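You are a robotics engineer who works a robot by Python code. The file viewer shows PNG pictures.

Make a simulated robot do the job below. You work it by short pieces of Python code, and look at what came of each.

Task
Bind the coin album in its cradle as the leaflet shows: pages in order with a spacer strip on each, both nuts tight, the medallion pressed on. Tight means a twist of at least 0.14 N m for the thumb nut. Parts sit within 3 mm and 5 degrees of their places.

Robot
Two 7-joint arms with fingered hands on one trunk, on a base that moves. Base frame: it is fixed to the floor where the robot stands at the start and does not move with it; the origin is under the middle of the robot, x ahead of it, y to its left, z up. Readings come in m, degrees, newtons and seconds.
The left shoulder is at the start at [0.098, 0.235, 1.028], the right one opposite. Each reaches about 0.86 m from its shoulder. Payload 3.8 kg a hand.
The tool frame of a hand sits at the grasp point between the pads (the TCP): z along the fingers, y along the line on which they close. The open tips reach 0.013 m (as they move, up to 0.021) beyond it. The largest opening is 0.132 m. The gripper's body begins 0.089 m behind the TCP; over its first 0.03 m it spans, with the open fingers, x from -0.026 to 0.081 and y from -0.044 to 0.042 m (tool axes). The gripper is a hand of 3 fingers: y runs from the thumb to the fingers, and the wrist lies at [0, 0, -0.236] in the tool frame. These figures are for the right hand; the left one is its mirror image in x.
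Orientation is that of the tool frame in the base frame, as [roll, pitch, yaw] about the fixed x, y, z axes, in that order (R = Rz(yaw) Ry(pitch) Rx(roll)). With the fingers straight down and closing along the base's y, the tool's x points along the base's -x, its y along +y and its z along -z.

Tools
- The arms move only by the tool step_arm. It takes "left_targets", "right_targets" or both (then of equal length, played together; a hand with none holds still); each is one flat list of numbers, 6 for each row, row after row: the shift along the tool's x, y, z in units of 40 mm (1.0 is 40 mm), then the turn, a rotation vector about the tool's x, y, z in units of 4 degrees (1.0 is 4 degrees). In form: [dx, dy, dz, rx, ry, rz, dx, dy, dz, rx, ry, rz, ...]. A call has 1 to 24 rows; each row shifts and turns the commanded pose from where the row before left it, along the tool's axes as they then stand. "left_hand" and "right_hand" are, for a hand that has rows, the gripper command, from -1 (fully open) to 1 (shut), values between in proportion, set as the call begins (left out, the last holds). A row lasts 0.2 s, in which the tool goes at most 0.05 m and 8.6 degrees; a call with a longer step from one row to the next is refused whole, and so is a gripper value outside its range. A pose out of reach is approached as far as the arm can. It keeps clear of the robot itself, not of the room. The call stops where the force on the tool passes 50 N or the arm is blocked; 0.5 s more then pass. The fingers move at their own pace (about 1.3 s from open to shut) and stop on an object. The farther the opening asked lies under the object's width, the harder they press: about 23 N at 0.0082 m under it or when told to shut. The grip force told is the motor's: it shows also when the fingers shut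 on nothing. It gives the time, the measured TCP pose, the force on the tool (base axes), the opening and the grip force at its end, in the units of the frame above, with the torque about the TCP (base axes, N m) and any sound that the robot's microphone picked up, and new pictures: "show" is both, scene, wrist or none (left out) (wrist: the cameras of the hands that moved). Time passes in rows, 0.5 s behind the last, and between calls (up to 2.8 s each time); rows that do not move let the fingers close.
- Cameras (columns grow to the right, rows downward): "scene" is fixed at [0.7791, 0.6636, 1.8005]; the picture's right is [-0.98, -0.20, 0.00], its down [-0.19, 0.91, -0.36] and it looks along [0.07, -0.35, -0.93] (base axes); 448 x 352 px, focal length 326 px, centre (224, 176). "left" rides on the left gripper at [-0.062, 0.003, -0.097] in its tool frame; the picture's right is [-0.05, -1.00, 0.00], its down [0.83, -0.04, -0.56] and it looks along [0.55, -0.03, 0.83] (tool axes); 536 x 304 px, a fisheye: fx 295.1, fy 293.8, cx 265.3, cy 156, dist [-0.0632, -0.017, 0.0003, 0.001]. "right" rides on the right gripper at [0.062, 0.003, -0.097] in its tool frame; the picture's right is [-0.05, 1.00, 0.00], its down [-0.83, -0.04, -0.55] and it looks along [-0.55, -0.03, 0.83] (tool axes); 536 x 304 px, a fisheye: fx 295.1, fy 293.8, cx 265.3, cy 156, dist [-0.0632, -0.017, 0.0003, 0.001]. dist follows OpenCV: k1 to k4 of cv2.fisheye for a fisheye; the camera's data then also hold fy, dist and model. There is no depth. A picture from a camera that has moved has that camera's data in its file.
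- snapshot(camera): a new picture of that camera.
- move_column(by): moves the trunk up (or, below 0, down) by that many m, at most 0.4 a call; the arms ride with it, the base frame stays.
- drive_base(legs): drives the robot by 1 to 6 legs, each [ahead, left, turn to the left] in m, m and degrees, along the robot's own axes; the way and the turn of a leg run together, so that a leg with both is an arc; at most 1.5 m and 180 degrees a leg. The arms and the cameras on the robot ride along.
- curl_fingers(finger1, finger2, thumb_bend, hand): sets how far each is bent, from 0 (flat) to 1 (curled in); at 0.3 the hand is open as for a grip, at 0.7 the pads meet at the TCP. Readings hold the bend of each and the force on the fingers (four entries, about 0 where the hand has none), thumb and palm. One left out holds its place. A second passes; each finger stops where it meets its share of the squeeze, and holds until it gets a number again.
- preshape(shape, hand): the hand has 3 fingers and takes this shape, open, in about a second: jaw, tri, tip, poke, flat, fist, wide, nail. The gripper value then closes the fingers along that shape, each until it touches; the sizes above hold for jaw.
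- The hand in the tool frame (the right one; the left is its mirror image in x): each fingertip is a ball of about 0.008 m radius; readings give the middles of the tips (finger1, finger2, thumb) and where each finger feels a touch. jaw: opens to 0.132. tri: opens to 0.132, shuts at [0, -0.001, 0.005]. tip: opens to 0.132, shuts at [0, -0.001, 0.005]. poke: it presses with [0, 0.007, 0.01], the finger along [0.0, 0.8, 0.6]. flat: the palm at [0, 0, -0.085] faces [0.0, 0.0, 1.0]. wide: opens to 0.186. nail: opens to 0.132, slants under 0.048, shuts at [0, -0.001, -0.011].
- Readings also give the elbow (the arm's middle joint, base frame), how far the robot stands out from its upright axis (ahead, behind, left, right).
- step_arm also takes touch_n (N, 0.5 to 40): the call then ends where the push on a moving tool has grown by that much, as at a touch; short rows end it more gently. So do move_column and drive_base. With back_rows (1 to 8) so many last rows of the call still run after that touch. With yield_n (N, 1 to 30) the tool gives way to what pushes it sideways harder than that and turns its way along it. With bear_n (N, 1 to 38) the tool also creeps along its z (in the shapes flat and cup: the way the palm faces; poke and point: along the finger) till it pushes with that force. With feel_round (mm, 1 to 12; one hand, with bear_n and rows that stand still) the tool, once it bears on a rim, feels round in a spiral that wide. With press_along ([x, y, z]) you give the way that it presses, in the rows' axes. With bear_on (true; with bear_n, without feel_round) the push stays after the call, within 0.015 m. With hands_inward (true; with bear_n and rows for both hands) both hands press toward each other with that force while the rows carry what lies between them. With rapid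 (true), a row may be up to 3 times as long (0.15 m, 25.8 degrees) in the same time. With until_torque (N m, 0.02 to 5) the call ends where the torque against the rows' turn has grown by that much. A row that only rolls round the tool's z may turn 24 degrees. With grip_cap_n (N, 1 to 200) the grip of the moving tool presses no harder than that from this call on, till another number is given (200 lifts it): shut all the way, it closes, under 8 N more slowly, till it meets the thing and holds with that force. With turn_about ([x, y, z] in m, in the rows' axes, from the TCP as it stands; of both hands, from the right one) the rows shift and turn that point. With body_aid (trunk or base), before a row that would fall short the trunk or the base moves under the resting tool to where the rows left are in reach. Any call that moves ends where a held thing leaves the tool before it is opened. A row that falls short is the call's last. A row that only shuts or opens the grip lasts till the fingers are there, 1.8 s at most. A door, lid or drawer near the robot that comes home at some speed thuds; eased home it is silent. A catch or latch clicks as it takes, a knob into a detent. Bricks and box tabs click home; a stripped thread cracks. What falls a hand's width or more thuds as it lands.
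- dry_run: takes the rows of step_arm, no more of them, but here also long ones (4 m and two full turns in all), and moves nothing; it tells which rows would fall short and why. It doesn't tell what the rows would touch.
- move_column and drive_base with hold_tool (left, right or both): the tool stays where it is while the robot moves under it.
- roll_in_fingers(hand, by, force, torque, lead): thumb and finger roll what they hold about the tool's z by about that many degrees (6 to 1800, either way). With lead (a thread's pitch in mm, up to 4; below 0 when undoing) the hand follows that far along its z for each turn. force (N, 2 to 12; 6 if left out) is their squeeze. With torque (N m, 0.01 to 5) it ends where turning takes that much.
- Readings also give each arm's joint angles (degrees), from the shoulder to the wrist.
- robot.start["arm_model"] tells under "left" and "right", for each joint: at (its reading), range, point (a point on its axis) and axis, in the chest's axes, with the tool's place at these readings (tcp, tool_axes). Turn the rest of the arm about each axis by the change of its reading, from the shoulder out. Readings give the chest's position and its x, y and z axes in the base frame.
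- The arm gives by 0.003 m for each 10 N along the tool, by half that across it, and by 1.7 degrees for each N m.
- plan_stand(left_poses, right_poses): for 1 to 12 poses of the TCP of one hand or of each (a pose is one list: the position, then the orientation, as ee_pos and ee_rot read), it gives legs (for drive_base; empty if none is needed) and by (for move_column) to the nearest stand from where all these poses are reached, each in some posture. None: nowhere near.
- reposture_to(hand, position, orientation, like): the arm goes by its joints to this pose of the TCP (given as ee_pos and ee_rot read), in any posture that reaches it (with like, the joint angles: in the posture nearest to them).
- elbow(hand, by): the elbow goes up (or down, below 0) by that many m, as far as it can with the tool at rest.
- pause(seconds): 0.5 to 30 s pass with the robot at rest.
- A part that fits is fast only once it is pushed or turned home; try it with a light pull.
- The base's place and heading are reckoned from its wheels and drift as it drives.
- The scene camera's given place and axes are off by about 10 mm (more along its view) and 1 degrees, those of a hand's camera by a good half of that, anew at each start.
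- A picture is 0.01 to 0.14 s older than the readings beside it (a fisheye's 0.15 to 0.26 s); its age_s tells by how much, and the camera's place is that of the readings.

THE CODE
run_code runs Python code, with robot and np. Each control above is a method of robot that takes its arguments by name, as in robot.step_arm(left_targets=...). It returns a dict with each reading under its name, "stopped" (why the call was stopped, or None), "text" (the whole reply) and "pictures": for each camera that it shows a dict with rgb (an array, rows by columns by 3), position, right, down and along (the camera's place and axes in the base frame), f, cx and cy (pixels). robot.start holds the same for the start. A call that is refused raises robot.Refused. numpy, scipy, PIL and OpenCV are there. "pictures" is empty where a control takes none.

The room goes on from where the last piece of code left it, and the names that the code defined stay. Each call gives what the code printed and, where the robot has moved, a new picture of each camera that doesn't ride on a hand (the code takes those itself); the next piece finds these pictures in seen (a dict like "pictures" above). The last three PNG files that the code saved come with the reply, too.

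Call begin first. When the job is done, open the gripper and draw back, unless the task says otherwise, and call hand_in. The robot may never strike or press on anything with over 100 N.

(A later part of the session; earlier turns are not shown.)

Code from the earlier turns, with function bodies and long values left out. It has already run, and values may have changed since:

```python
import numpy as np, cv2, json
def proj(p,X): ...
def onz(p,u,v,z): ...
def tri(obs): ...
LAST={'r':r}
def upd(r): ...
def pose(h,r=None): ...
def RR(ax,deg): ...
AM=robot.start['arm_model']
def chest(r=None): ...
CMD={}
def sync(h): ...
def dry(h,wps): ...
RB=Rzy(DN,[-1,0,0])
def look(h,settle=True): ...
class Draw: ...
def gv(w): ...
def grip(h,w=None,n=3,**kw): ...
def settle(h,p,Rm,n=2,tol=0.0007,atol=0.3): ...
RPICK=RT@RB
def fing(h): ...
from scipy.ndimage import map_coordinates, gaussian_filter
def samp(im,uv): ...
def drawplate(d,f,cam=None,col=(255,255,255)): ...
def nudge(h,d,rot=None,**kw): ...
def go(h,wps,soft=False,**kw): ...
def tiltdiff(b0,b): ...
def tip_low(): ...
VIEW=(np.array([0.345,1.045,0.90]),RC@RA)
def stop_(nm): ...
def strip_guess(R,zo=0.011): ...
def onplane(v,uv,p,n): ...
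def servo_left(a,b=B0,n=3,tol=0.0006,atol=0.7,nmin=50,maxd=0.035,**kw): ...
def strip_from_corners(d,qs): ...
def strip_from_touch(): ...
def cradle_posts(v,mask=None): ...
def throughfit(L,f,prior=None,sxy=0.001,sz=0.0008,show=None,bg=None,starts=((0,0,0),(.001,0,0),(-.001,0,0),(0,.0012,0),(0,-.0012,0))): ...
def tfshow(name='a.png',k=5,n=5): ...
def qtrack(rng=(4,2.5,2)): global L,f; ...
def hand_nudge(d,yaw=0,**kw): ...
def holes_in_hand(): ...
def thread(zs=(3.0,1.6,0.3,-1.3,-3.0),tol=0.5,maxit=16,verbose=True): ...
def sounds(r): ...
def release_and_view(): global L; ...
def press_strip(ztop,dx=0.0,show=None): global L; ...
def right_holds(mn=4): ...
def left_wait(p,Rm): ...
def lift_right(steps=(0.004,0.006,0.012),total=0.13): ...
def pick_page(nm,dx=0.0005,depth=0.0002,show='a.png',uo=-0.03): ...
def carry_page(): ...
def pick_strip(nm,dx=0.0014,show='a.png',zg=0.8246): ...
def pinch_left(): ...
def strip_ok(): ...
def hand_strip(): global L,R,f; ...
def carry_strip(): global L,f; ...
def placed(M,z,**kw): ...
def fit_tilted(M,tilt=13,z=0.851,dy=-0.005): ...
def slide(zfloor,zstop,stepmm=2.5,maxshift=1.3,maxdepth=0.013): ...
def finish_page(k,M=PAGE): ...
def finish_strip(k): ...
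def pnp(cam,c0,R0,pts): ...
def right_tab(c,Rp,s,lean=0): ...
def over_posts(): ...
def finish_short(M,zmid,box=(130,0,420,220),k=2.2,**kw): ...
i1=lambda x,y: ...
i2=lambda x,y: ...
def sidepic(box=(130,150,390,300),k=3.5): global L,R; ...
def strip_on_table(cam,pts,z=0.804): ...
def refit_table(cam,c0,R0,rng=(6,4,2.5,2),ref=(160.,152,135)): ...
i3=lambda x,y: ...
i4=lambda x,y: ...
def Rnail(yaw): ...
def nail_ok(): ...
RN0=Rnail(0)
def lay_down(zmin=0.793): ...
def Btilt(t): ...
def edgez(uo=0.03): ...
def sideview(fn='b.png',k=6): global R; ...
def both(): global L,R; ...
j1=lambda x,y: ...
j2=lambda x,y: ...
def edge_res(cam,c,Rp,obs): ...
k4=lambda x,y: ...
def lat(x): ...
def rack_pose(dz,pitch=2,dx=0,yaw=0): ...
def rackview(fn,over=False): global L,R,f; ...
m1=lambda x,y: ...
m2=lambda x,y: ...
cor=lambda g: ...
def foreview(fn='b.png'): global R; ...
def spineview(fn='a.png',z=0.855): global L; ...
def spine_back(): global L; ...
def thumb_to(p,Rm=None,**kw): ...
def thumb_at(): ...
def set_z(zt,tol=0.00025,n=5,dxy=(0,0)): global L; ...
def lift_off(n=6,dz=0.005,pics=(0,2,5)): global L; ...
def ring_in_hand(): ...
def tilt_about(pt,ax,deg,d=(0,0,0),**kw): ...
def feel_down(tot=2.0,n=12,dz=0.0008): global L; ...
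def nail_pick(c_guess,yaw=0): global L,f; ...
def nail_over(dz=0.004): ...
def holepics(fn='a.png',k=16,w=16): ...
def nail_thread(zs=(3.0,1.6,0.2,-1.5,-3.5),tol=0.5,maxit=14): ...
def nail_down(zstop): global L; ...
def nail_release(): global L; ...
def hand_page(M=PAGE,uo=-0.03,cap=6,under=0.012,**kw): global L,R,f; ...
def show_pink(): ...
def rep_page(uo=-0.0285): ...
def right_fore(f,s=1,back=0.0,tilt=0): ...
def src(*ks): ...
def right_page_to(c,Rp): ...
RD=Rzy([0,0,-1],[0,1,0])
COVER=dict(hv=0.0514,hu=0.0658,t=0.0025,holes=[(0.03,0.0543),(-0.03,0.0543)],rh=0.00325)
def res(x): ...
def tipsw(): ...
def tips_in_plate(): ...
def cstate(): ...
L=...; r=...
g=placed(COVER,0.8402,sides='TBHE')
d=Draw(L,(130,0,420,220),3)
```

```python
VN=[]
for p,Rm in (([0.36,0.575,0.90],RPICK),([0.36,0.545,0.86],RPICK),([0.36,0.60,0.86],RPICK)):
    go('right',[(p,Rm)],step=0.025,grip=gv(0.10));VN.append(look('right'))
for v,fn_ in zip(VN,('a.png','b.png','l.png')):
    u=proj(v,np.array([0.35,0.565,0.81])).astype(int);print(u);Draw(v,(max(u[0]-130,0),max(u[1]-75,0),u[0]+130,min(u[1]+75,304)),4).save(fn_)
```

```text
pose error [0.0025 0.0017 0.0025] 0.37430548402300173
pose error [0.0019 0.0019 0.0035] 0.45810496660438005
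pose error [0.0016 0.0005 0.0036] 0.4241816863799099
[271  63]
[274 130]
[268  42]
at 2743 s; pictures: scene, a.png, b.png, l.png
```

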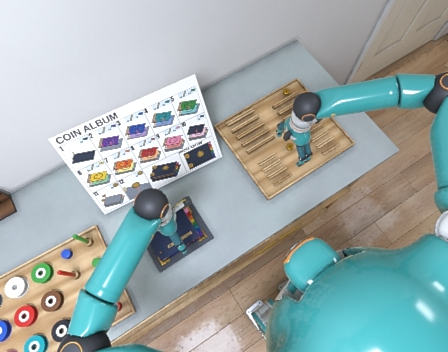

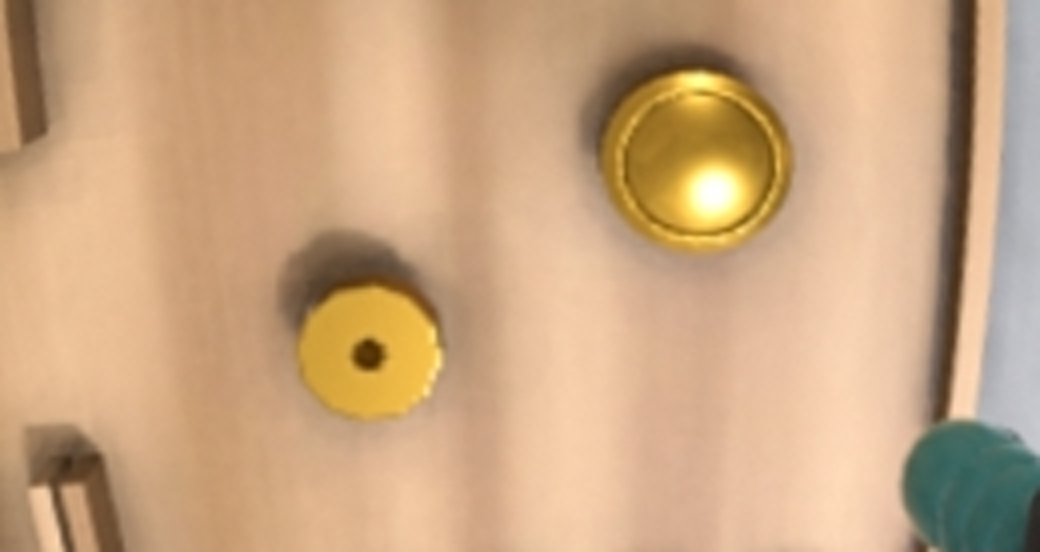

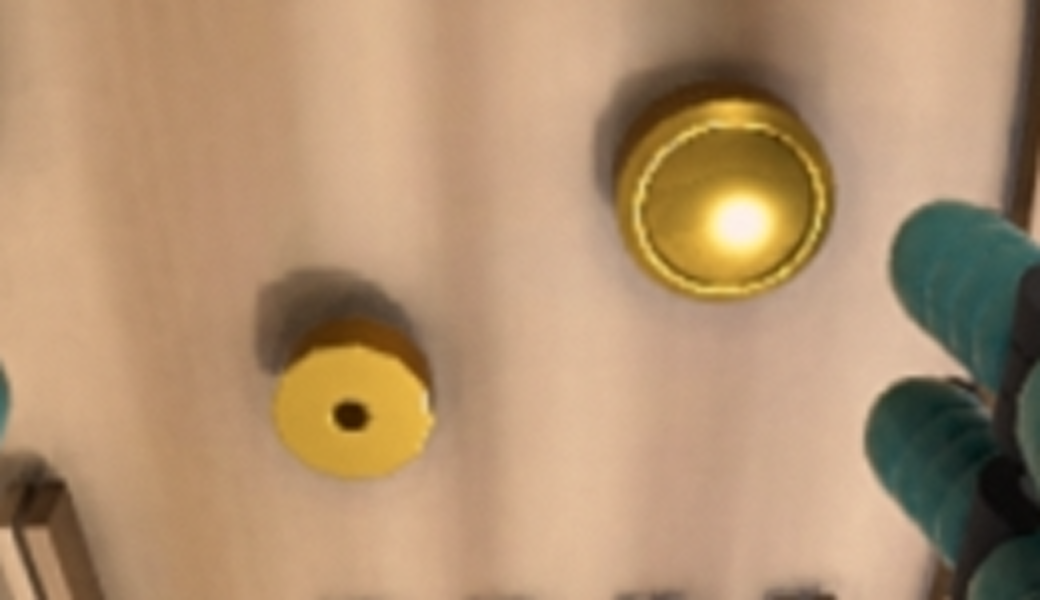

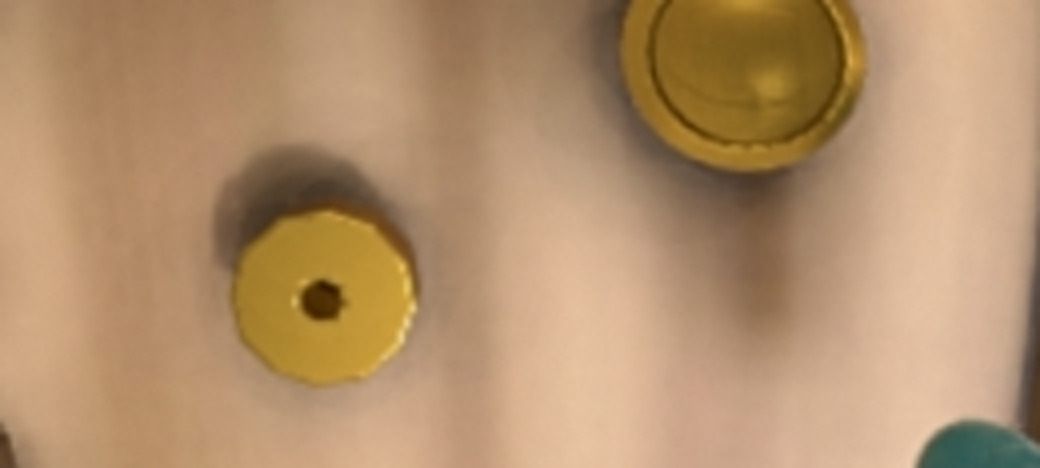

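```python
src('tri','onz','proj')
def px(box,k,x,y): return box[0]+x/k-0.5,box[1]+y/k-0.5
B=[(141,0),(144,55),(138,0)]
o=[(VN[0],*px(B[0],4,368,354)),(VN[1],*px(B[1],4,350,415)),(VN[2],*px(B[2],4,321,300))]
N1=tri(o);print(N1)
N1=N1[0] if isinstance(N1,tuple) else N1
print('nut dia',np.linalg.norm(onz(VN[2],*px(B[2],4,232,297),N1[2])-onz(VN[2],*px(B[2],4,418,300),N1[2])),np.linalg.norm(onz(VN[2],*px(B[2],4,325,208),N1[2])-onz(VN[2],*px(B[2],4,325,386),N1[2])))
print('hole dia',np.linalg.norm(onz(VN[2],*px(B[2],4,300,300),N1[2])-onz(VN[2],*px(B[2],4,343,300),N1[2])))
M1=tri([(VN[0],*px(B[0],4,699,163)),(VN[1],*px(B[1],4,728,206)),(VN[2],*px(B[2],4,746,50))]);print(M1)
go('right',[([0.36,0.50,0.845],RR([1,0,0],25)@RPICK)],step=0.02,ang=5);v=look('right');VN.append(v)
u=proj(v,np.array([0.35,0.565,0.81])).astype(int);print(u);Draw(v,(u[0]-110,u[1]-50,u[0]+110,u[1]+50),5).save('a.png')
```

```text
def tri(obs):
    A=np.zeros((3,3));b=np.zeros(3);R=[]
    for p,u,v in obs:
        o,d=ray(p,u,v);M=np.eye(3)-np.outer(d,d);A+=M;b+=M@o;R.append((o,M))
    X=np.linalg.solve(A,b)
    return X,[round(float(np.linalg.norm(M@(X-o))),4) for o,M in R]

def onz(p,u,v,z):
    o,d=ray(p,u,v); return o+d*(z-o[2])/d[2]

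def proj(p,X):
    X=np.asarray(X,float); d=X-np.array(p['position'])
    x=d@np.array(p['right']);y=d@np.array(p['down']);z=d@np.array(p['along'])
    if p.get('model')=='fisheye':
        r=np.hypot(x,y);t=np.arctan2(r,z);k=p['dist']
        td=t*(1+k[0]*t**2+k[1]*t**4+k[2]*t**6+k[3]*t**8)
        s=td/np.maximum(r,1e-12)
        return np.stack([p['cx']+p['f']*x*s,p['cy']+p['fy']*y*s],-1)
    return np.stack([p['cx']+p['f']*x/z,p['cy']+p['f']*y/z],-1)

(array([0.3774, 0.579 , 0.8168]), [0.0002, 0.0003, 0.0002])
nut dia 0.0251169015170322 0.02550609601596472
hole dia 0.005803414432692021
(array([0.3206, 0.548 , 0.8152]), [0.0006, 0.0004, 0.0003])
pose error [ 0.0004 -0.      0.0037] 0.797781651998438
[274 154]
at 2745 s; pictures: scene, a.png
```

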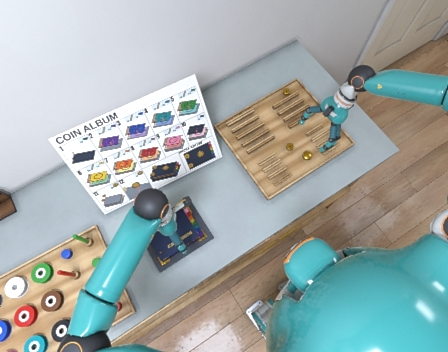

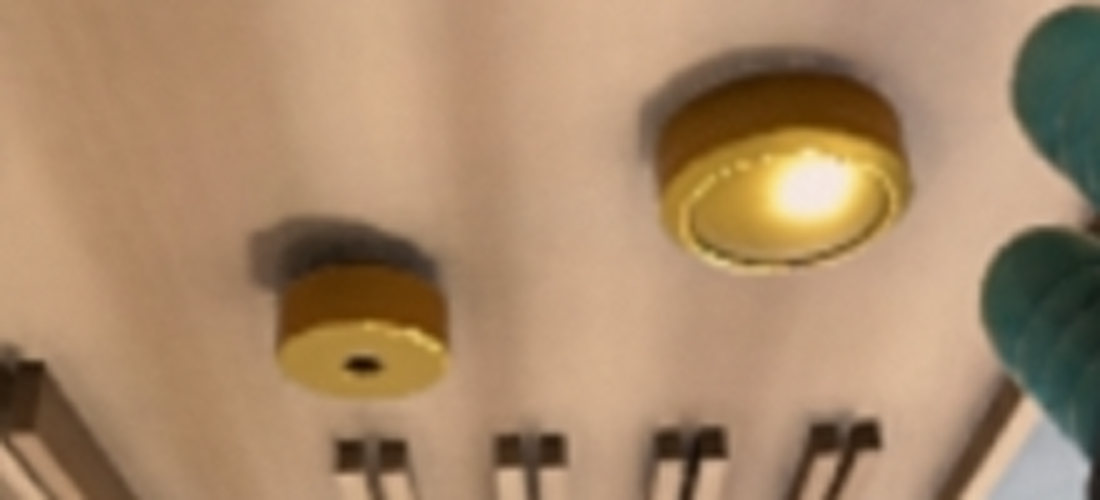

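```python
N1=np.array([0.3774,0.579,0.8168]);M1=np.array([0.3206,0.548,0.8145]);Z=np.array([0,0,1.])
v=VN[3];u=proj(v,np.array([0.35,0.565,0.81])).astype(int);d=Draw(v,(u[0]-70,u[1]-45,u[0]+80,u[1]+40),7)
for z in(0.8168,0.807): d.circ(np.array([N1[0],N1[1],z]),0.0126,Z,(0,255,255))
for z in(0.8135,0.805): d.circ(np.array([M1[0],M1[1],z]),0.0165,Z,(0,255,255))
d.save('a.png')
v=VN[1];u=proj(v,np.array([0.35,0.565,0.81])).astype(int);d=Draw(v,(u[0]-70,u[1]-65,u[0]+85,u[1]+50),7)
for z in(0.8168,0.807): d.circ(np.array([N1[0],N1[1],z]),0.0126,Z,(0,255,255))
for z in(0.8135,0.805): d.circ(np.array([M1[0],M1[1],z]),0.0165,Z,(0,255,255))
d.save('b.png')
print(AM['left']['range'],AM['right']['range'],LAST['r']['left_joint angles'],LAST['r']['left_wrist_torque'])
```

```text
[[-66.0, 170.0], [-23.0, 147.0], [-147.0, 147.0], [2.0, 144.0], [-164.0, 164.0], [-115.0, 115.0], [-172.0, 172.0]] [[-66.0, 170.0], [-23.0, 147.0], [-147.0, 147.0], [2.0, 144.0], [-164.0, 164.0], [-115.0, 115.0], [-172.0, 172.0]] [68.1, 61.2, -57.5, 108.0, -99.0, 91.0, -121.9] [-0.04, -0.01, 0.0]
at 2745 s; pictures: a.png, b.png
```

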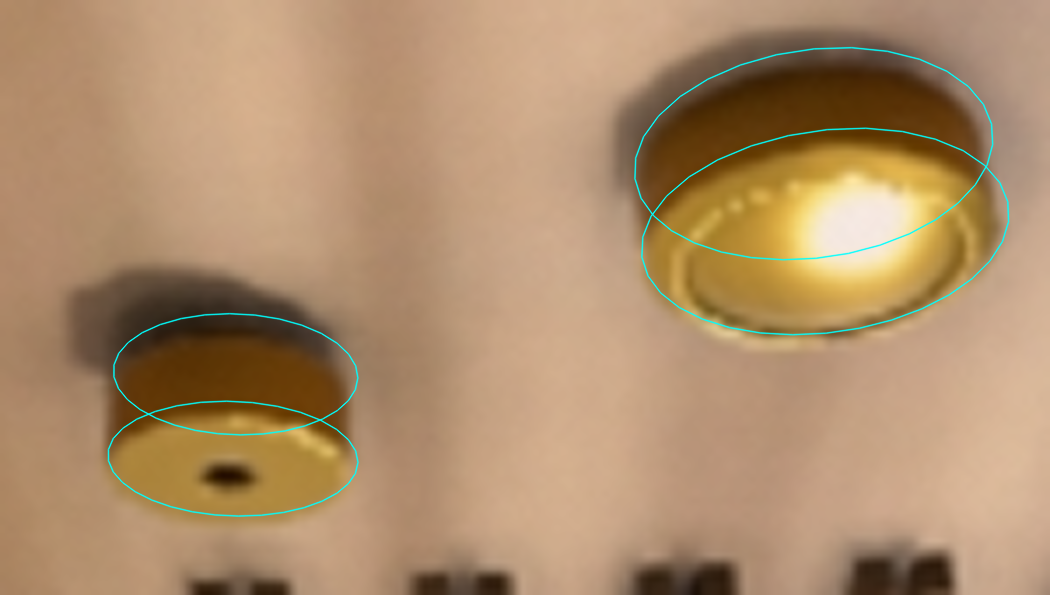

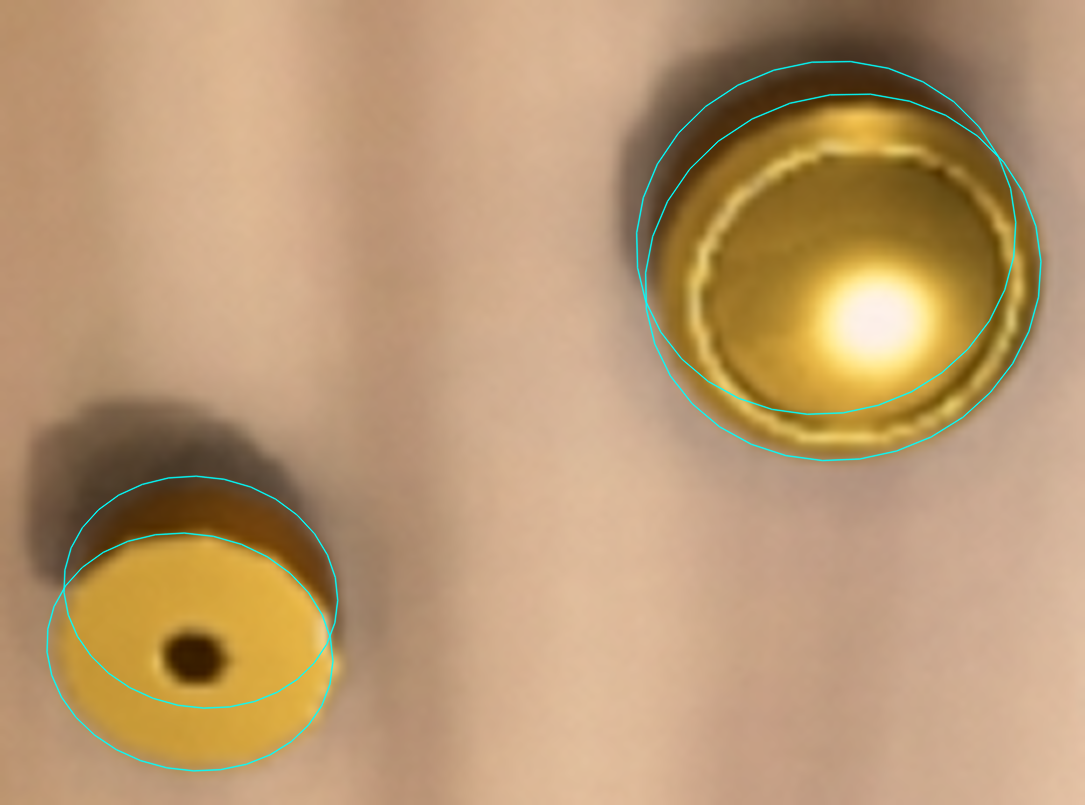

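```python
def ortho_patch(v,c,half=0.018,res=0.0002,Rp=np.eye(3)):
    s=np.arange(-half,half+res/2,res);A,Bq=np.meshgrid(s,s,indexing='ij');X=np.array(c)+A[...,None]*Rp[:,0]+Bq[...,None]*Rp[:,1]
    return samp(v['rgb'].astype(float),proj(v,X.reshape(-1,3))).reshape(len(s),len(s),3),A,Bq
def nut_hole(v,c,search=0.005,Rp=np.eye(3)):
    c=np.array(c,float);im,A,Bq=ortho_patch(v,c,search+0.007,0.0002,Rp);g=im[...,0]+im[...,1]
    rr=np.hypot(*np.meshgrid(*[np.arange(-32,33)*0.0002]*2));k=(rr<0.0026)/np.sum(rr<0.0026)-((rr>0.0035)&(rr<0.0062))/np.sum((rr>0.0035)&(rr<0.0062))
    import cv2
    sc=cv2.filter2D(np.log(g+20),-1,k);sc[np.hypot(A,Bq)>search]=9;i=np.unravel_index(sc.argmin(),sc.shape);p=np.array([A[i],Bq[i]])
    for _ in range(3):
        r=np.hypot(A-p[0],Bq-p[1]);hi=np.median(g[(r>0.004)&(r<0.006)]);lo=np.median(g[r<0.0015]);w=np.clip((0.8*hi+0.2*lo-g)/(0.6*(hi-lo)),0,1)*(r<0.0042);p=np.array([(w*A).sum(),(w*Bq).sum()])/w.sum()
    return c+p[0]*Rp[:,0]+p[1]*Rp[:,1],round(float(sc[i]),2),round(2*np.sqrt(w.sum()/np.pi)*0.2,2)
for v in VN: print(nut_hole(v,N1))
go('right',[([0.37,0.56,0.88],RPICK),([N1[0]+0.0014,N1[1],0.845],RPICK)],step=0.02,ang=5,grip=gv(0.04),grip_cap_n=12)
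v=settle('right',[N1[0]+0.0014,N1[1],0.838],RPICK,n=2);N1,sc,dia=nut_hole(v,N1);print(N1,sc,dia,v['tool'][0])
r=go('right',[([N1[0]+0.0014,N1[1],0.8205],RPICK)],step=0.003,touch_n=2.5,soft=True,check=False);R=look('right');print(R['tool'][0],nut_hole(R,N1));fing('right')
Draw(R,(150,60,400,240),4).save('r.png')
```

```text
(array([0.3775, 0.5793, 0.8168]), -0.82, np.float64(5.66))
(array([0.3769, 0.5792, 0.8168]), -1.04, np.float64(5.41))
(array([0.3774, 0.5791, 0.8168]), -0.84, np.float64(5.78))
(array([0.3783, 0.5822, 0.8168]), -0.79, np.float64(5.17))
pose error [-0.0003  0.0022  0.0024] 0.4123105133080104
[0.3771 0.5796 0.8168] -1.14 5.84 [0.3793 0.5785 0.8385]
STOPPED stopped in row 7 (right hand): the force on the tool changed by as much as was asked; the commanded pose now lies on the row's line, as far along as the tool got
[0.379  0.5789 0.8215] (array([0.3777, 0.5793, 0.8168]), -1.21, np.float64(5.84))
right w 0.0401 gf 0.0 ff [0.1, 0.0, 0.1, 0.0, 0.0, 0.1] tips [[0.0122, 0.0282, 0.0053], [-0.0123, 0.0283, 0.0067], [-0.0003, -0.029, 0.0045]] F [0.8 0.6 0.8]
at 2752 s; pictures: scene, r.png
```

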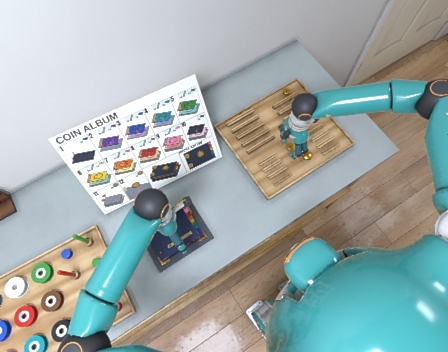

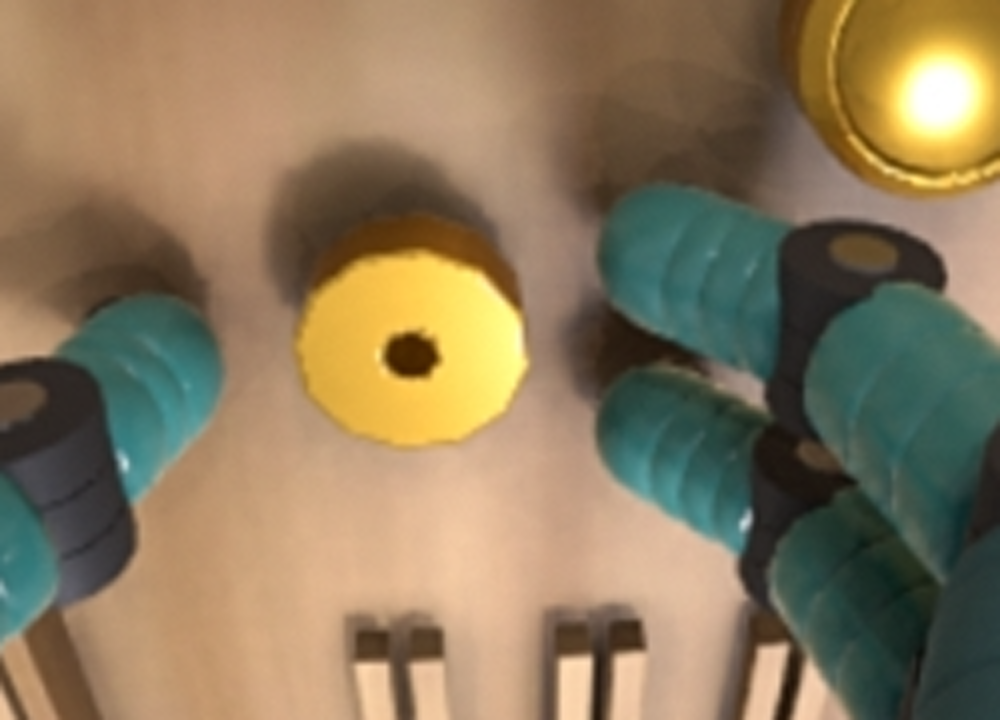

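```python
CMD['right']=R['tool']
for i in range(3):
    nudge('right',[0,0,-0.001],step=0.001);R=look('right');ff=LAST['r']['right_finger forces'];print(R['tool'][0],ff,LAST['r'].get('right_touch'))
    if ff[0]+ff[1]+ff[4]>0.6 or R['tool'][0][2]<0.8192: break
```

```text
[0.379  0.5789 0.8215] [0.1, 0.0, 0.0, 0.0, 0.0, 0.0] None
[0.3779 0.5793 0.8211] [0.1, 3.5, 0.1, 0.1, 0.1, 0.0] [None, [-0.0105, 0.0281, 0.0152], None]
at 2754 s; pictures: scene
```

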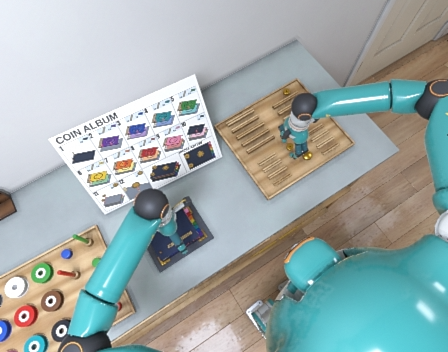

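```python
CMD['right']=R['tool'];nudge('right',[0.0007,0,0.002],step=0.001);grip('right',0.028,n=3);R=look('right');fing('right')
def tipz(v): P,Rm=v['tool'];return np.array([(P+Rm@t)[2] for t in v['tips']])
print(tipz(R))
Rt=RR([0,1,0],1.5)@RPICK;CMD['right']=R['tool'];go('right',[([N1[0]+0.0014,N1[1],R['tool'][0][2]],Rt)],check=False);R=look('right');print(tipz(R))
for i in range(4):
    dz=0.8147-tipz(R).min();ff=LAST['r']['right_finger forces']
    if dz>-0.0005 or ff[0]+ff[1]+ff[4]>0.6: break
    nudge('right',[0,0,max(dz,-0.0015)],step=0.001);R=look('right');print(tipz(R),LAST['r']['right_finger forces'])
print(nut_hole(R,N1),R['tool'][0])
Draw(R,(150,60,400,240),4).save('r.png')
```

```text
right w 0.0284 gf 0.0 ff [0.0, 0.0, 0.0, 0.0, 0.0, 0.1] tips [[0.0119, 0.0222, 0.0048], [-0.0125, 0.0218, 0.0048], [0.0004, -0.0227, 0.0044]] F [ 0.1 -0.1  0.3]
[0.817  0.8171 0.8175]
[0.8172 0.8171 0.8166]
[0.8161 0.816  0.8156] [0.1, 0.0, 0.0, 0.1, 2.8, 0.0]
(array([0.3771, 0.5785, 0.8168]), -1.2, np.float64(5.81)) [0.3793 0.579  0.8204]
at 2759 s; pictures: scene, r.png
```

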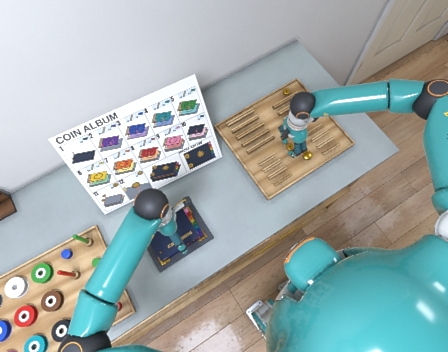

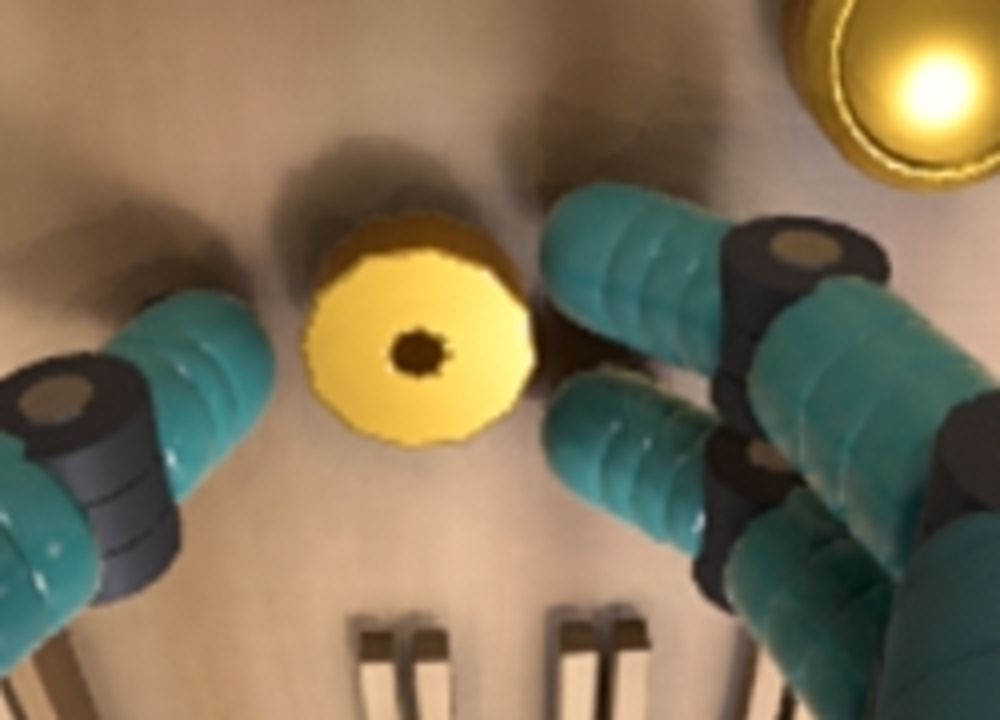

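```python
nudge('right',[0,0,0.0003],step=0.001)
r=grip('right',0.012,n=6,grip_cap_n=6);R=look('right');fing('right');print(LAST['r'].get('right_touch'),tipz(R),nut_hole(R,N1))
Draw(R,(150,60,400,240),4).save('r.png')
```

```text
right w 0.0172 gf 4.1 ff [3.4, 1.2, 0.0, 0.1, 6.9, 0.1] tips [[0.0123, 0.0174, 0.0051], [-0.0116, 0.0151, 0.0054], [0.0, -0.0173, 0.0045]] F [-0.1  0.1  2.1]
[[0.0101, 0.0122, 0.0051], [-0.0071, 0.0088, 0.0048], [0.0009, -0.0129, 0.0071]] [0.8152 0.8147 0.815 ] (array([0.3758, 0.5787, 0.8168]), -1.23, np.float64(5.87))
at 2761 s; pictures: scene, r.png
```

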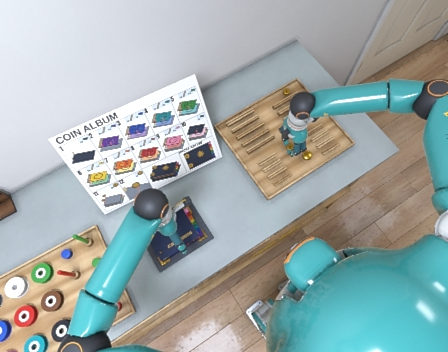

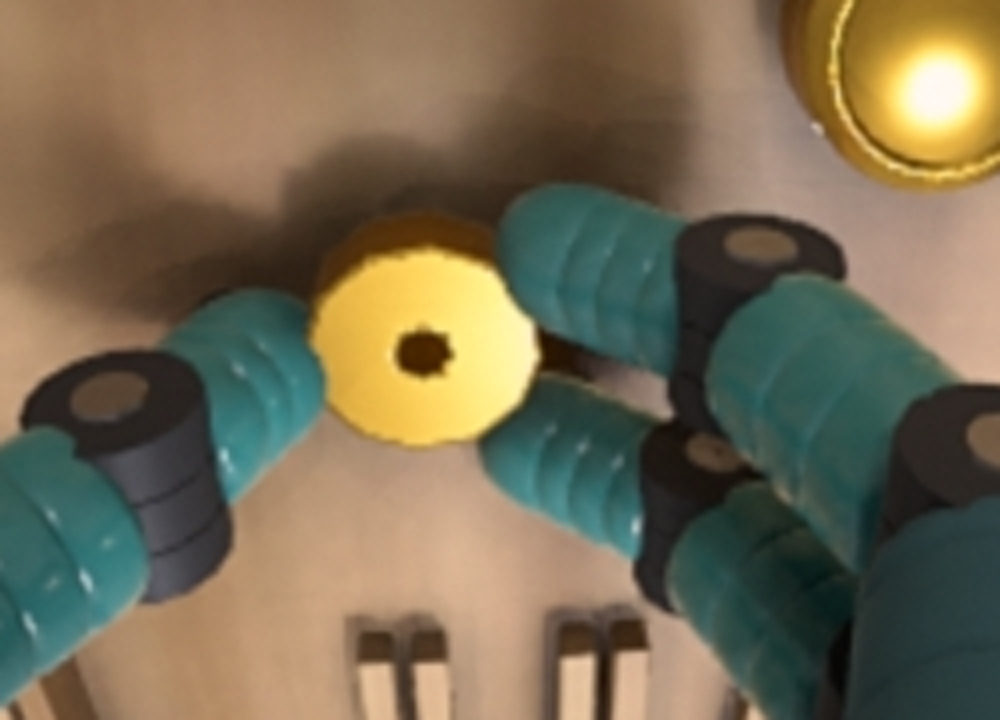

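```python
CMD['right']=R['tool'];nudge('right',[0,0,0.004],step=0.002);R=look('right');fing('right');print(LAST['r'].get('right_touch'),R['tool'][0])
upd(robot.pause(seconds=1.5));fing('right');print(LAST['r'].get('right_touch'))
nudge('right',[0,0,0.012],step=0.004);R=look('right');fing('right');print(LAST['r'].get('right_touch'),R['tool'][0])
Draw(R,(150,60,400,240),4).save('r.png')
```

```text
right w 0.0167 gf 4.4 ff [2.9, 0.6, 0.0, 0.0, 3.4, 0.1] tips [[0.0123, 0.0174, 0.0051], [-0.012, 0.0151, 0.0048], [0.0, -0.0173, 0.0045]] F [-1.3  0.1 -0.3]
[[0.0101, 0.0102, 0.0051], [-0.0064, 0.0094, 0.0049], [0.0018, -0.01, 0.004]] [0.3791 0.5802 0.8238]
right w 0.0167 gf 4.0 ff [3.0, 0.7, 0.0, 0.1, 3.4, 0.0] tips [[0.0123, 0.0174, 0.0051], [-0.012, 0.0151, 0.0048], [0.0, -0.0173, 0.0045]] F [0.4 0.1 0.2]
[[0.0102, 0.0122, 0.0046], [-0.0067, 0.0085, 0.0053], [0.0024, -0.0097, 0.0045]]
right w 0.0167 gf 4.5 ff [2.8, 0.7, 0.1, 0.1, 3.5, 0.0] tips [[0.0123, 0.0174, 0.0051], [-0.012, 0.0151, 0.0048], [0.0, -0.0173, 0.0045]] F [0.3 0.  0.4]
[[0.0105, 0.0108, 0.0048], [-0.0067, 0.0088, 0.005], [0.0025, -0.0094, 0.0048]] [0.3794 0.5798 0.8358]
at 2766 s; pictures: scene, r.png
```

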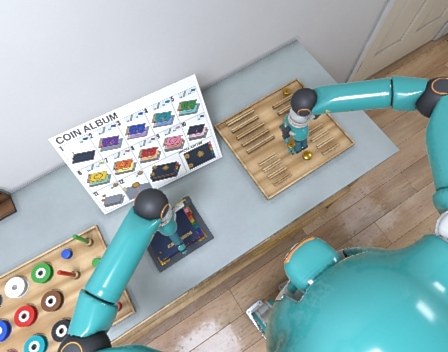

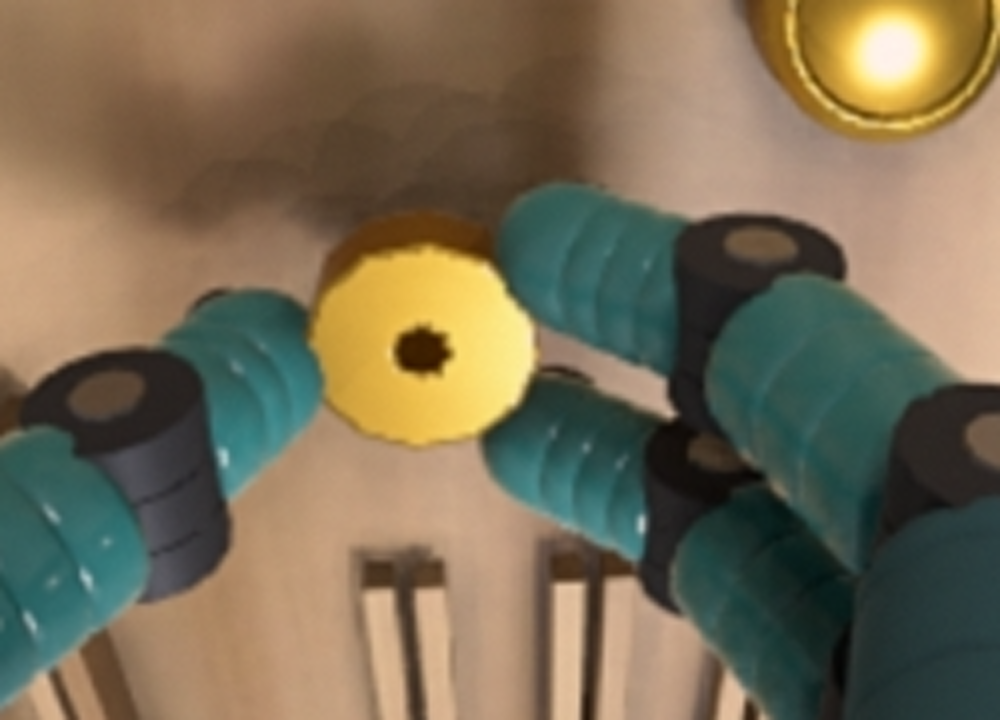

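```python
def set_down_right(xy,ztcp,wopen=0.036):
    global R
    Rm=CMD['right'][1]
    go('right',[([xy[0],xy[1],0.845],Rm)],step=0.015);fing('right')
    R=settle('right',[xy[0],xy[1],ztcp+0.008],Rm,n=1)
    r=go('right',[([xy[0],xy[1],ztcp],Rm)],step=0.0015,touch_n=2.5,soft=True,check=False);R=look('right');print(R['tool'][0],LAST['r']['right_finger forces'])
    if R['tool'][0][2]>ztcp+0.001 and not r['stopped']: nudge('right',[0,0,ztcp-R['tool'][0][2]],step=0.001);R=look('right');print(R['tool'][0],LAST['r']['right_finger forces'])
    r=grip('right',wopen,n=4);s=sounds(r);CMD['right']=pose('right');nudge('right',[0,0,0.03],step=0.008);R=look('right');print(s)
nudge('right',[0,0,0.012],step=0.006)
set_down_right([0.305,0.83],0.8147)
NA=nut_hole(R,[0.304,0.829,0.8115]);print(NA)
Draw(R,(150,30,400,210),4).save('r.png')
```

```text
right w 0.0167 gf 4.1 ff [3.1, 0.7, 0.1, 0.0, 3.6, 0.0] tips [[0.0123, 0.0174, 0.0051], [-0.012, 0.0151, 0.0048], [0.0, -0.0173, 0.0045]] F [ 0.1  0.  -0.3]
[0.3058 0.8302 0.815 ] [3.2, 0.7, 0.0, 0.0, 5.5, 0.1]
[]
(array([0.302 , 0.8292, 0.8115]), -1.07, np.float64(5.88))
at 2779 s; pictures: scene, r.png
```

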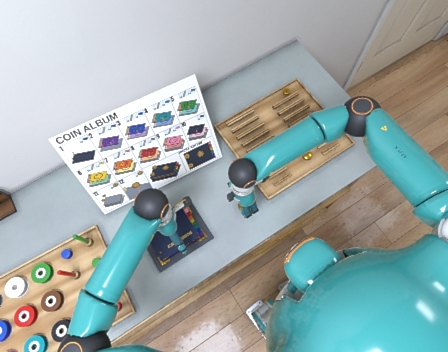

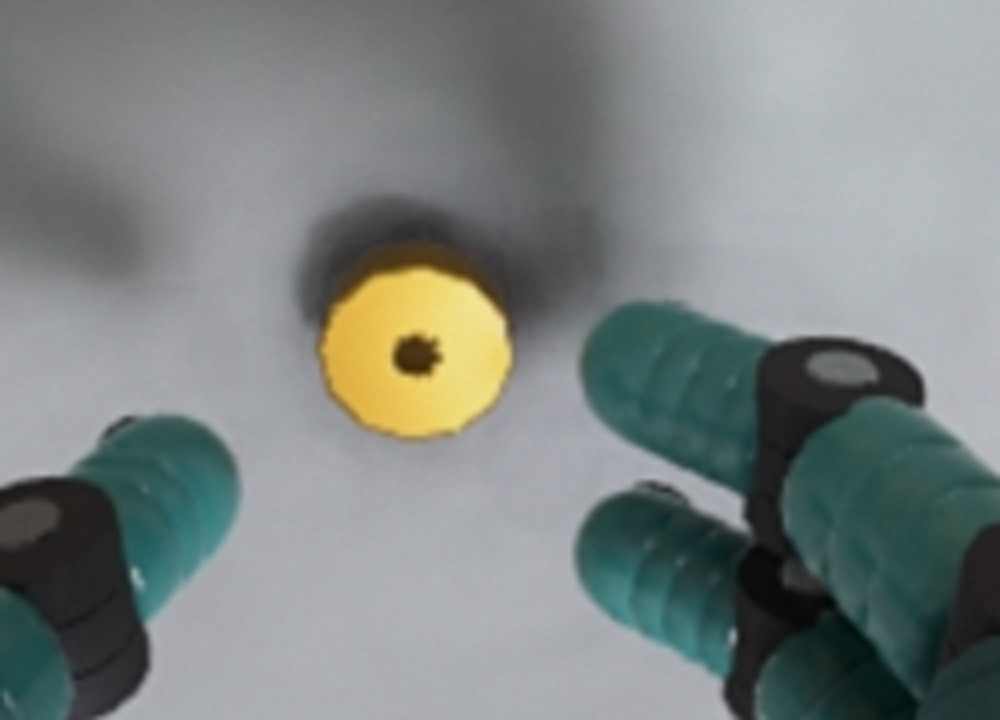

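```python
NA=NA[0]
go('left',[([0.345,1.045,0.97],None)],step=0.03)
go('right',[([0.33,0.75,0.92],RPICK),([0.45,0.50,0.92],RPICK)],step=0.035)
r=upd(robot.move_column(by=-0.09,hold_tool='both'));print(r['stopped'],chest()[0]);sync('left');sync('right')
go('right',[([0.55,0.43,0.88],RPICK)],step=0.025,grip=gv(0.06));v1=look('right')
N2=nut_hole(v1,[0.557,0.4535,0.8172],search=0.01);print(N2);N2=N2[0]
go('right',[([0.556,0.46,0.85],RPICK)],step=0.02);v2=look('right');print(nut_hole(v2,N2))
Draw(v1,(130,30,400,230),4).save('a.png');Draw(v2,(130,0,400,200),4).save('b.png')
```

```text
pose error [-0.0015  0.0011 -0.0026] 0.3462083936200428
None [-0.0573  0.8297  1.0864]
(array([0.5568, 0.4531, 0.8172]), -1.19, np.float64(5.35))
(array([0.5569, 0.4538, 0.8172]), -1.15, np.float64(5.6))
at 2788 s; pictures: scene, a.png, b.png
```

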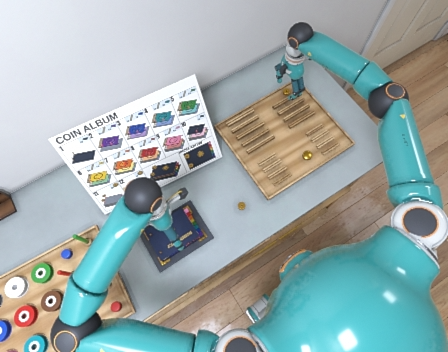

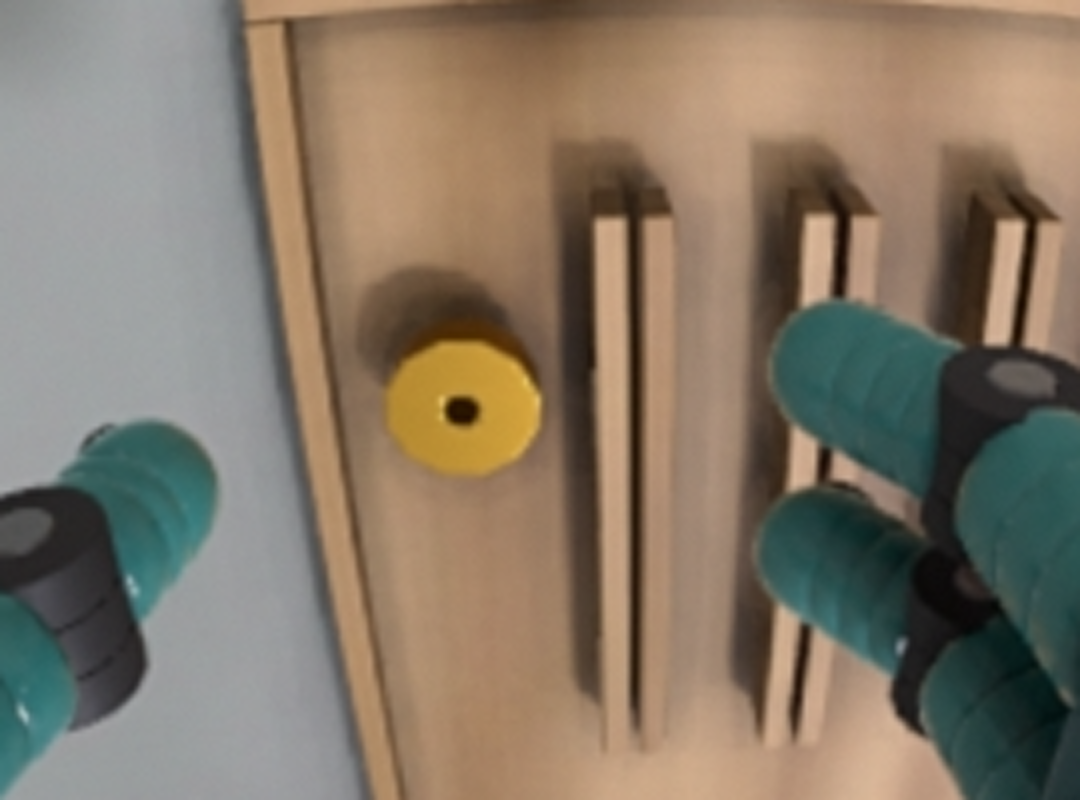

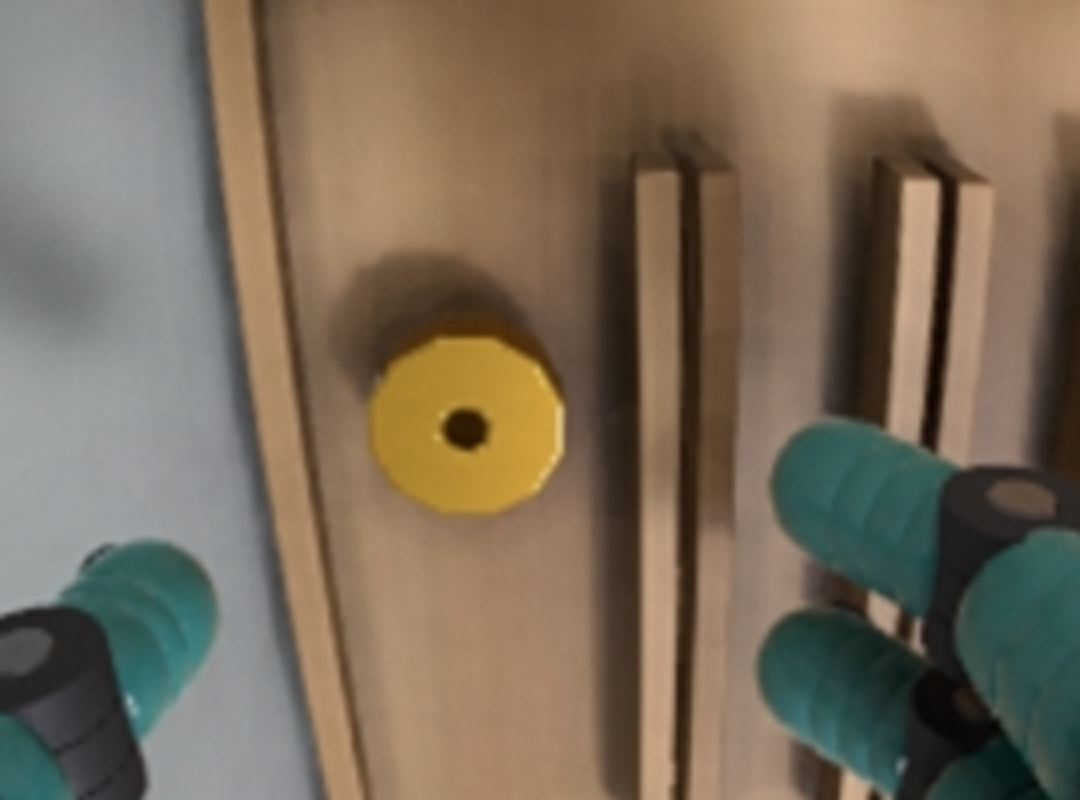

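```python
B2=(130,0)
o=tri([(v2,*px(B2,4,638,170)),(v1,*px((130,30),4,594,216))]);print('rail corner',o)
print('rail',onz(v2,*px(B2,4,641,430),o[0][2]),'rim inner',onz(v2,*px(B2,4,313,430),0.812),onz(v2,*px(B2,4,278,200),0.812))
N2=np.array([0.5569,0.4536,0.8172])
RD2=RR([0,0,1],-1.2)@RD
print(dry('right',[([0.556,0.455,0.87],RR([0,0,1],-45)@RB),([0.557,0.452,0.86],RD2),([0.557,0.452,0.82],RD2)]))
```

```text
rail corner (array([0.5344, 0.4222, 0.8154]), [0.0001, 0.0001])
rail [0.5351 0.4561 0.8154] rim inner [0.5773 0.4545 0.812 ] [0.5774 0.423  0.812 ]
every row is in reach
right fingertips at the last pose, as now bent (base frame): [[0.731, -0.045, 0.813], [0.747, -0.063, 0.813], [0.683, -0.106, 0.814]]
at 2788 s; pictures: scene
```

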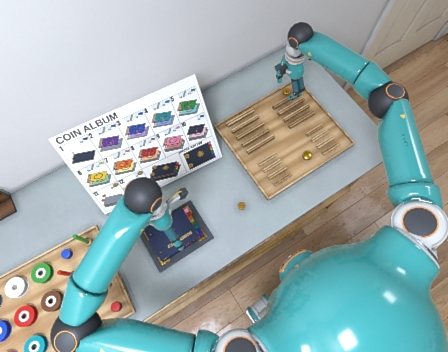

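```python
RD2=RR([1,0,0],1.2)@RR([0,0,1],-0.6)@RD
print(RD2[:,1])
go('right',[([0.556,0.455,0.865],RR([0,0,1],-45)@RB),([0.5567,0.452,0.85],RD2)],step=0.02,ang=6,grip=gv(0.034),grip_cap_n=12)
v=settle('right',[0.5567,0.452,0.836],RD2,n=2);q=nut_hole(v,N2);print(q,v['tool'][0],v['err'],tipz(v));N2=q[0]
Draw(v,(150,30,400,230),4).save('a.png')
```

```text
[0.0105 0.9997 0.0209]
pose error [-0.0015  0.0002 -0.0029] 0.7073955910467994
(array([0.5598, 0.4519, 0.8172]), -0.91, np.float64(5.35)) [0.5569 0.4522 0.8375] (array([-0.2, -0.2, -1.5]), array([ 0.3 ,  0.11, -0.09])) [0.8332 0.8318 0.8331]
at 2795 s; pictures: scene, a.png
```

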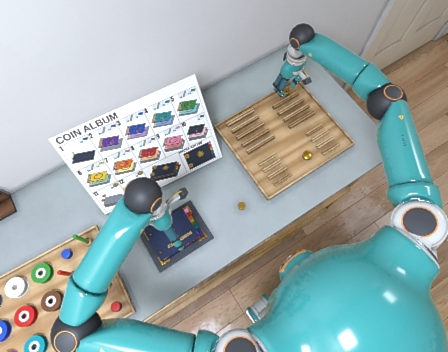

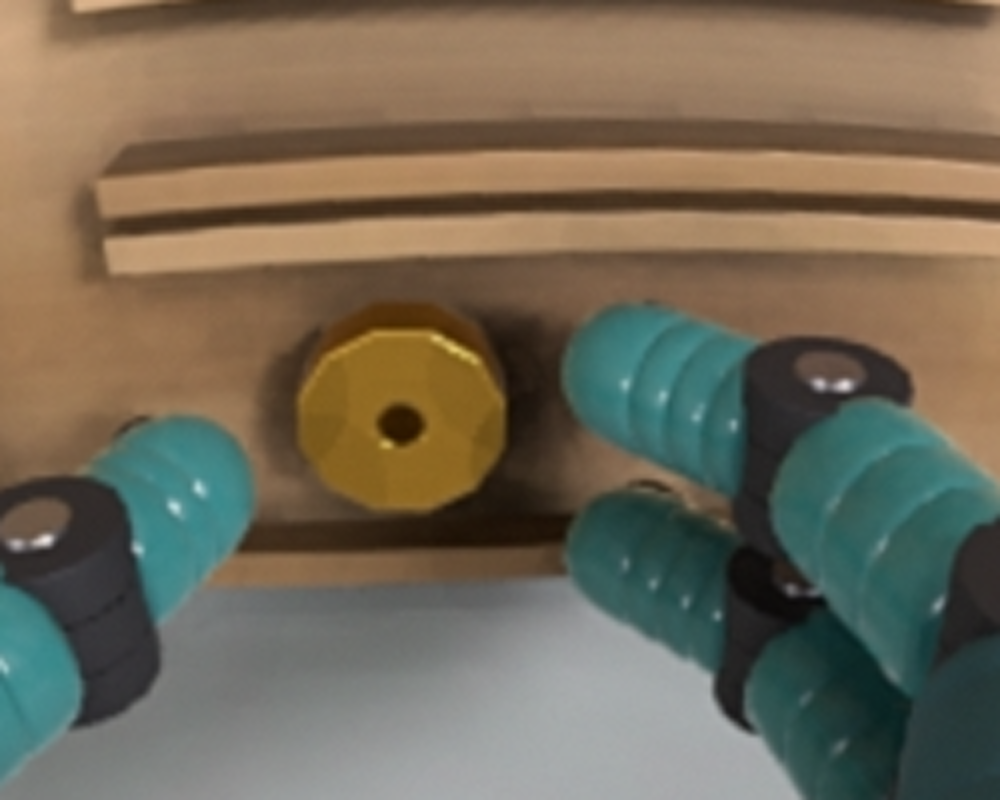

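```python
def nut_size(v,c,Rp=np.eye(3),sect=None,r0=0.0105,r1=0.0145):
    # radial edges of the top face (far half and sides), in the plane through c
    an=np.radians(np.arange(0,360,5));rs=np.arange(r0,r1,0.00005);D=np.cos(an)[:,None]*Rp[:,0]+np.sin(an)[:,None]*Rp[:,1]
    im=gaussian_filter(v['rgb'].astype(float),(0.5,0.5,0));P=lambda o:samp(im,proj(v,(np.array(c)+D[:,None]*(rs+o)[None,:,None]).reshape(-1,3))).reshape(len(an),len(rs),3)
    yl=lambda q:(q[...,0]+q[...,1])/2-q[...,2]*0.9
    g=yl(P(-0.0003))-yl(P(0.0003));j=g.argmax(1);re=rs[j];ok=g.max(1)>8
    A=np.c_[np.ones(len(an)),np.cos(an),np.sin(an)];w=ok*1.0
    for _ in range(6):
        x=np.linalg.lstsq(A*w[:,None],re*w,rcond=None)[0];e=re-A@x;w=ok/(1+(e/0.0004)**2)
    return round(x[0]*2000,2),(x[1:]*1000).round(1),int((ok&(abs(e)<0.0005)).sum())
for vv,c in ((VN[0],[0.3775,0.5793,0.8168]),(VN[1],[0.3769,0.5792,0.8168]),(VN[2],[0.3774,0.5791,0.8168]),(v1,[0.5568,0.4531,0.8172]),(v2,[0.5569,0.4538,0.8172]),(v,N2),(R,NA)): print(nut_size(vv,c),round(vv['position'][2]-c[2],3))
print(v['raw']['tcp'][0],v['tool'][0],v['raw']['position'],v['position'])
```

```text
(np.float64(24.28), array([-0.1, -0.2]), 72) 0.187
(np.float64(24.34), array([-0.1, -0.3]), 72) 0.148
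(np.float64(24.47), array([-0.2, -0.2]), 72) 0.148
(np.float64(24.46), array([-0.2, -0.3]), 72) 0.162
(np.float64(24.41), array([-0. , -0.2]), 72) 0.133
(np.float64(25.17), array([-0.2,  0. ]), 72) 0.122
(np.float64(24.33), array([-0.1, -0.1]), 72) 0.136
[0.5565 0.4526 0.8366] [0.5569 0.4522 0.8375] [0.4948 0.4543 0.9363] [0.4903 0.4608 0.9397]
at 2795 s; pictures: none, as the robot has not moved
```

```python
def nut_pose(v,c,D0=24.37,n=2,Rp=np.eye(3)):
    c=np.array(c,float)
    for i in range(n):
        c=nut_hole(v,c,Rp=Rp)[0];D,dc,k=nut_size(v,c,Rp);c=v['position']+(c-v['position'])*D0/D
    return c,D,k
R=look('right');q=nut_pose(R,N2);print(q,R['tool'][0]);N2=q[0]
CMD['right']=R['tool'];go('right',[([N2[0]-0.0003,N2[1]-0.0014,N2[2]+0.011],RD2)],step=0.002,touch_n=2.5,soft=True,check=False)
R=look('right');q=nut_pose(R,N2);print(q,R['tool'][0],tipz(R),LAST['r']['right_finger forces']);N2=q[0]
Draw(R,(150,30,400,230),4).save('a.png')
```

```text
(array([0.5577, 0.4523, 0.821 ]), np.float64(24.36), 72) [0.5569 0.4522 0.8375]
(array([0.5569, 0.4527, 0.8205]), np.float64(24.37), 72) [0.5566 0.4516 0.8308] [0.8267 0.8253 0.8262] [0.0, 0.0, 0.1, 0.0, 0.0, 0.0]
at 2797 s; pictures: scene, a.png
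```

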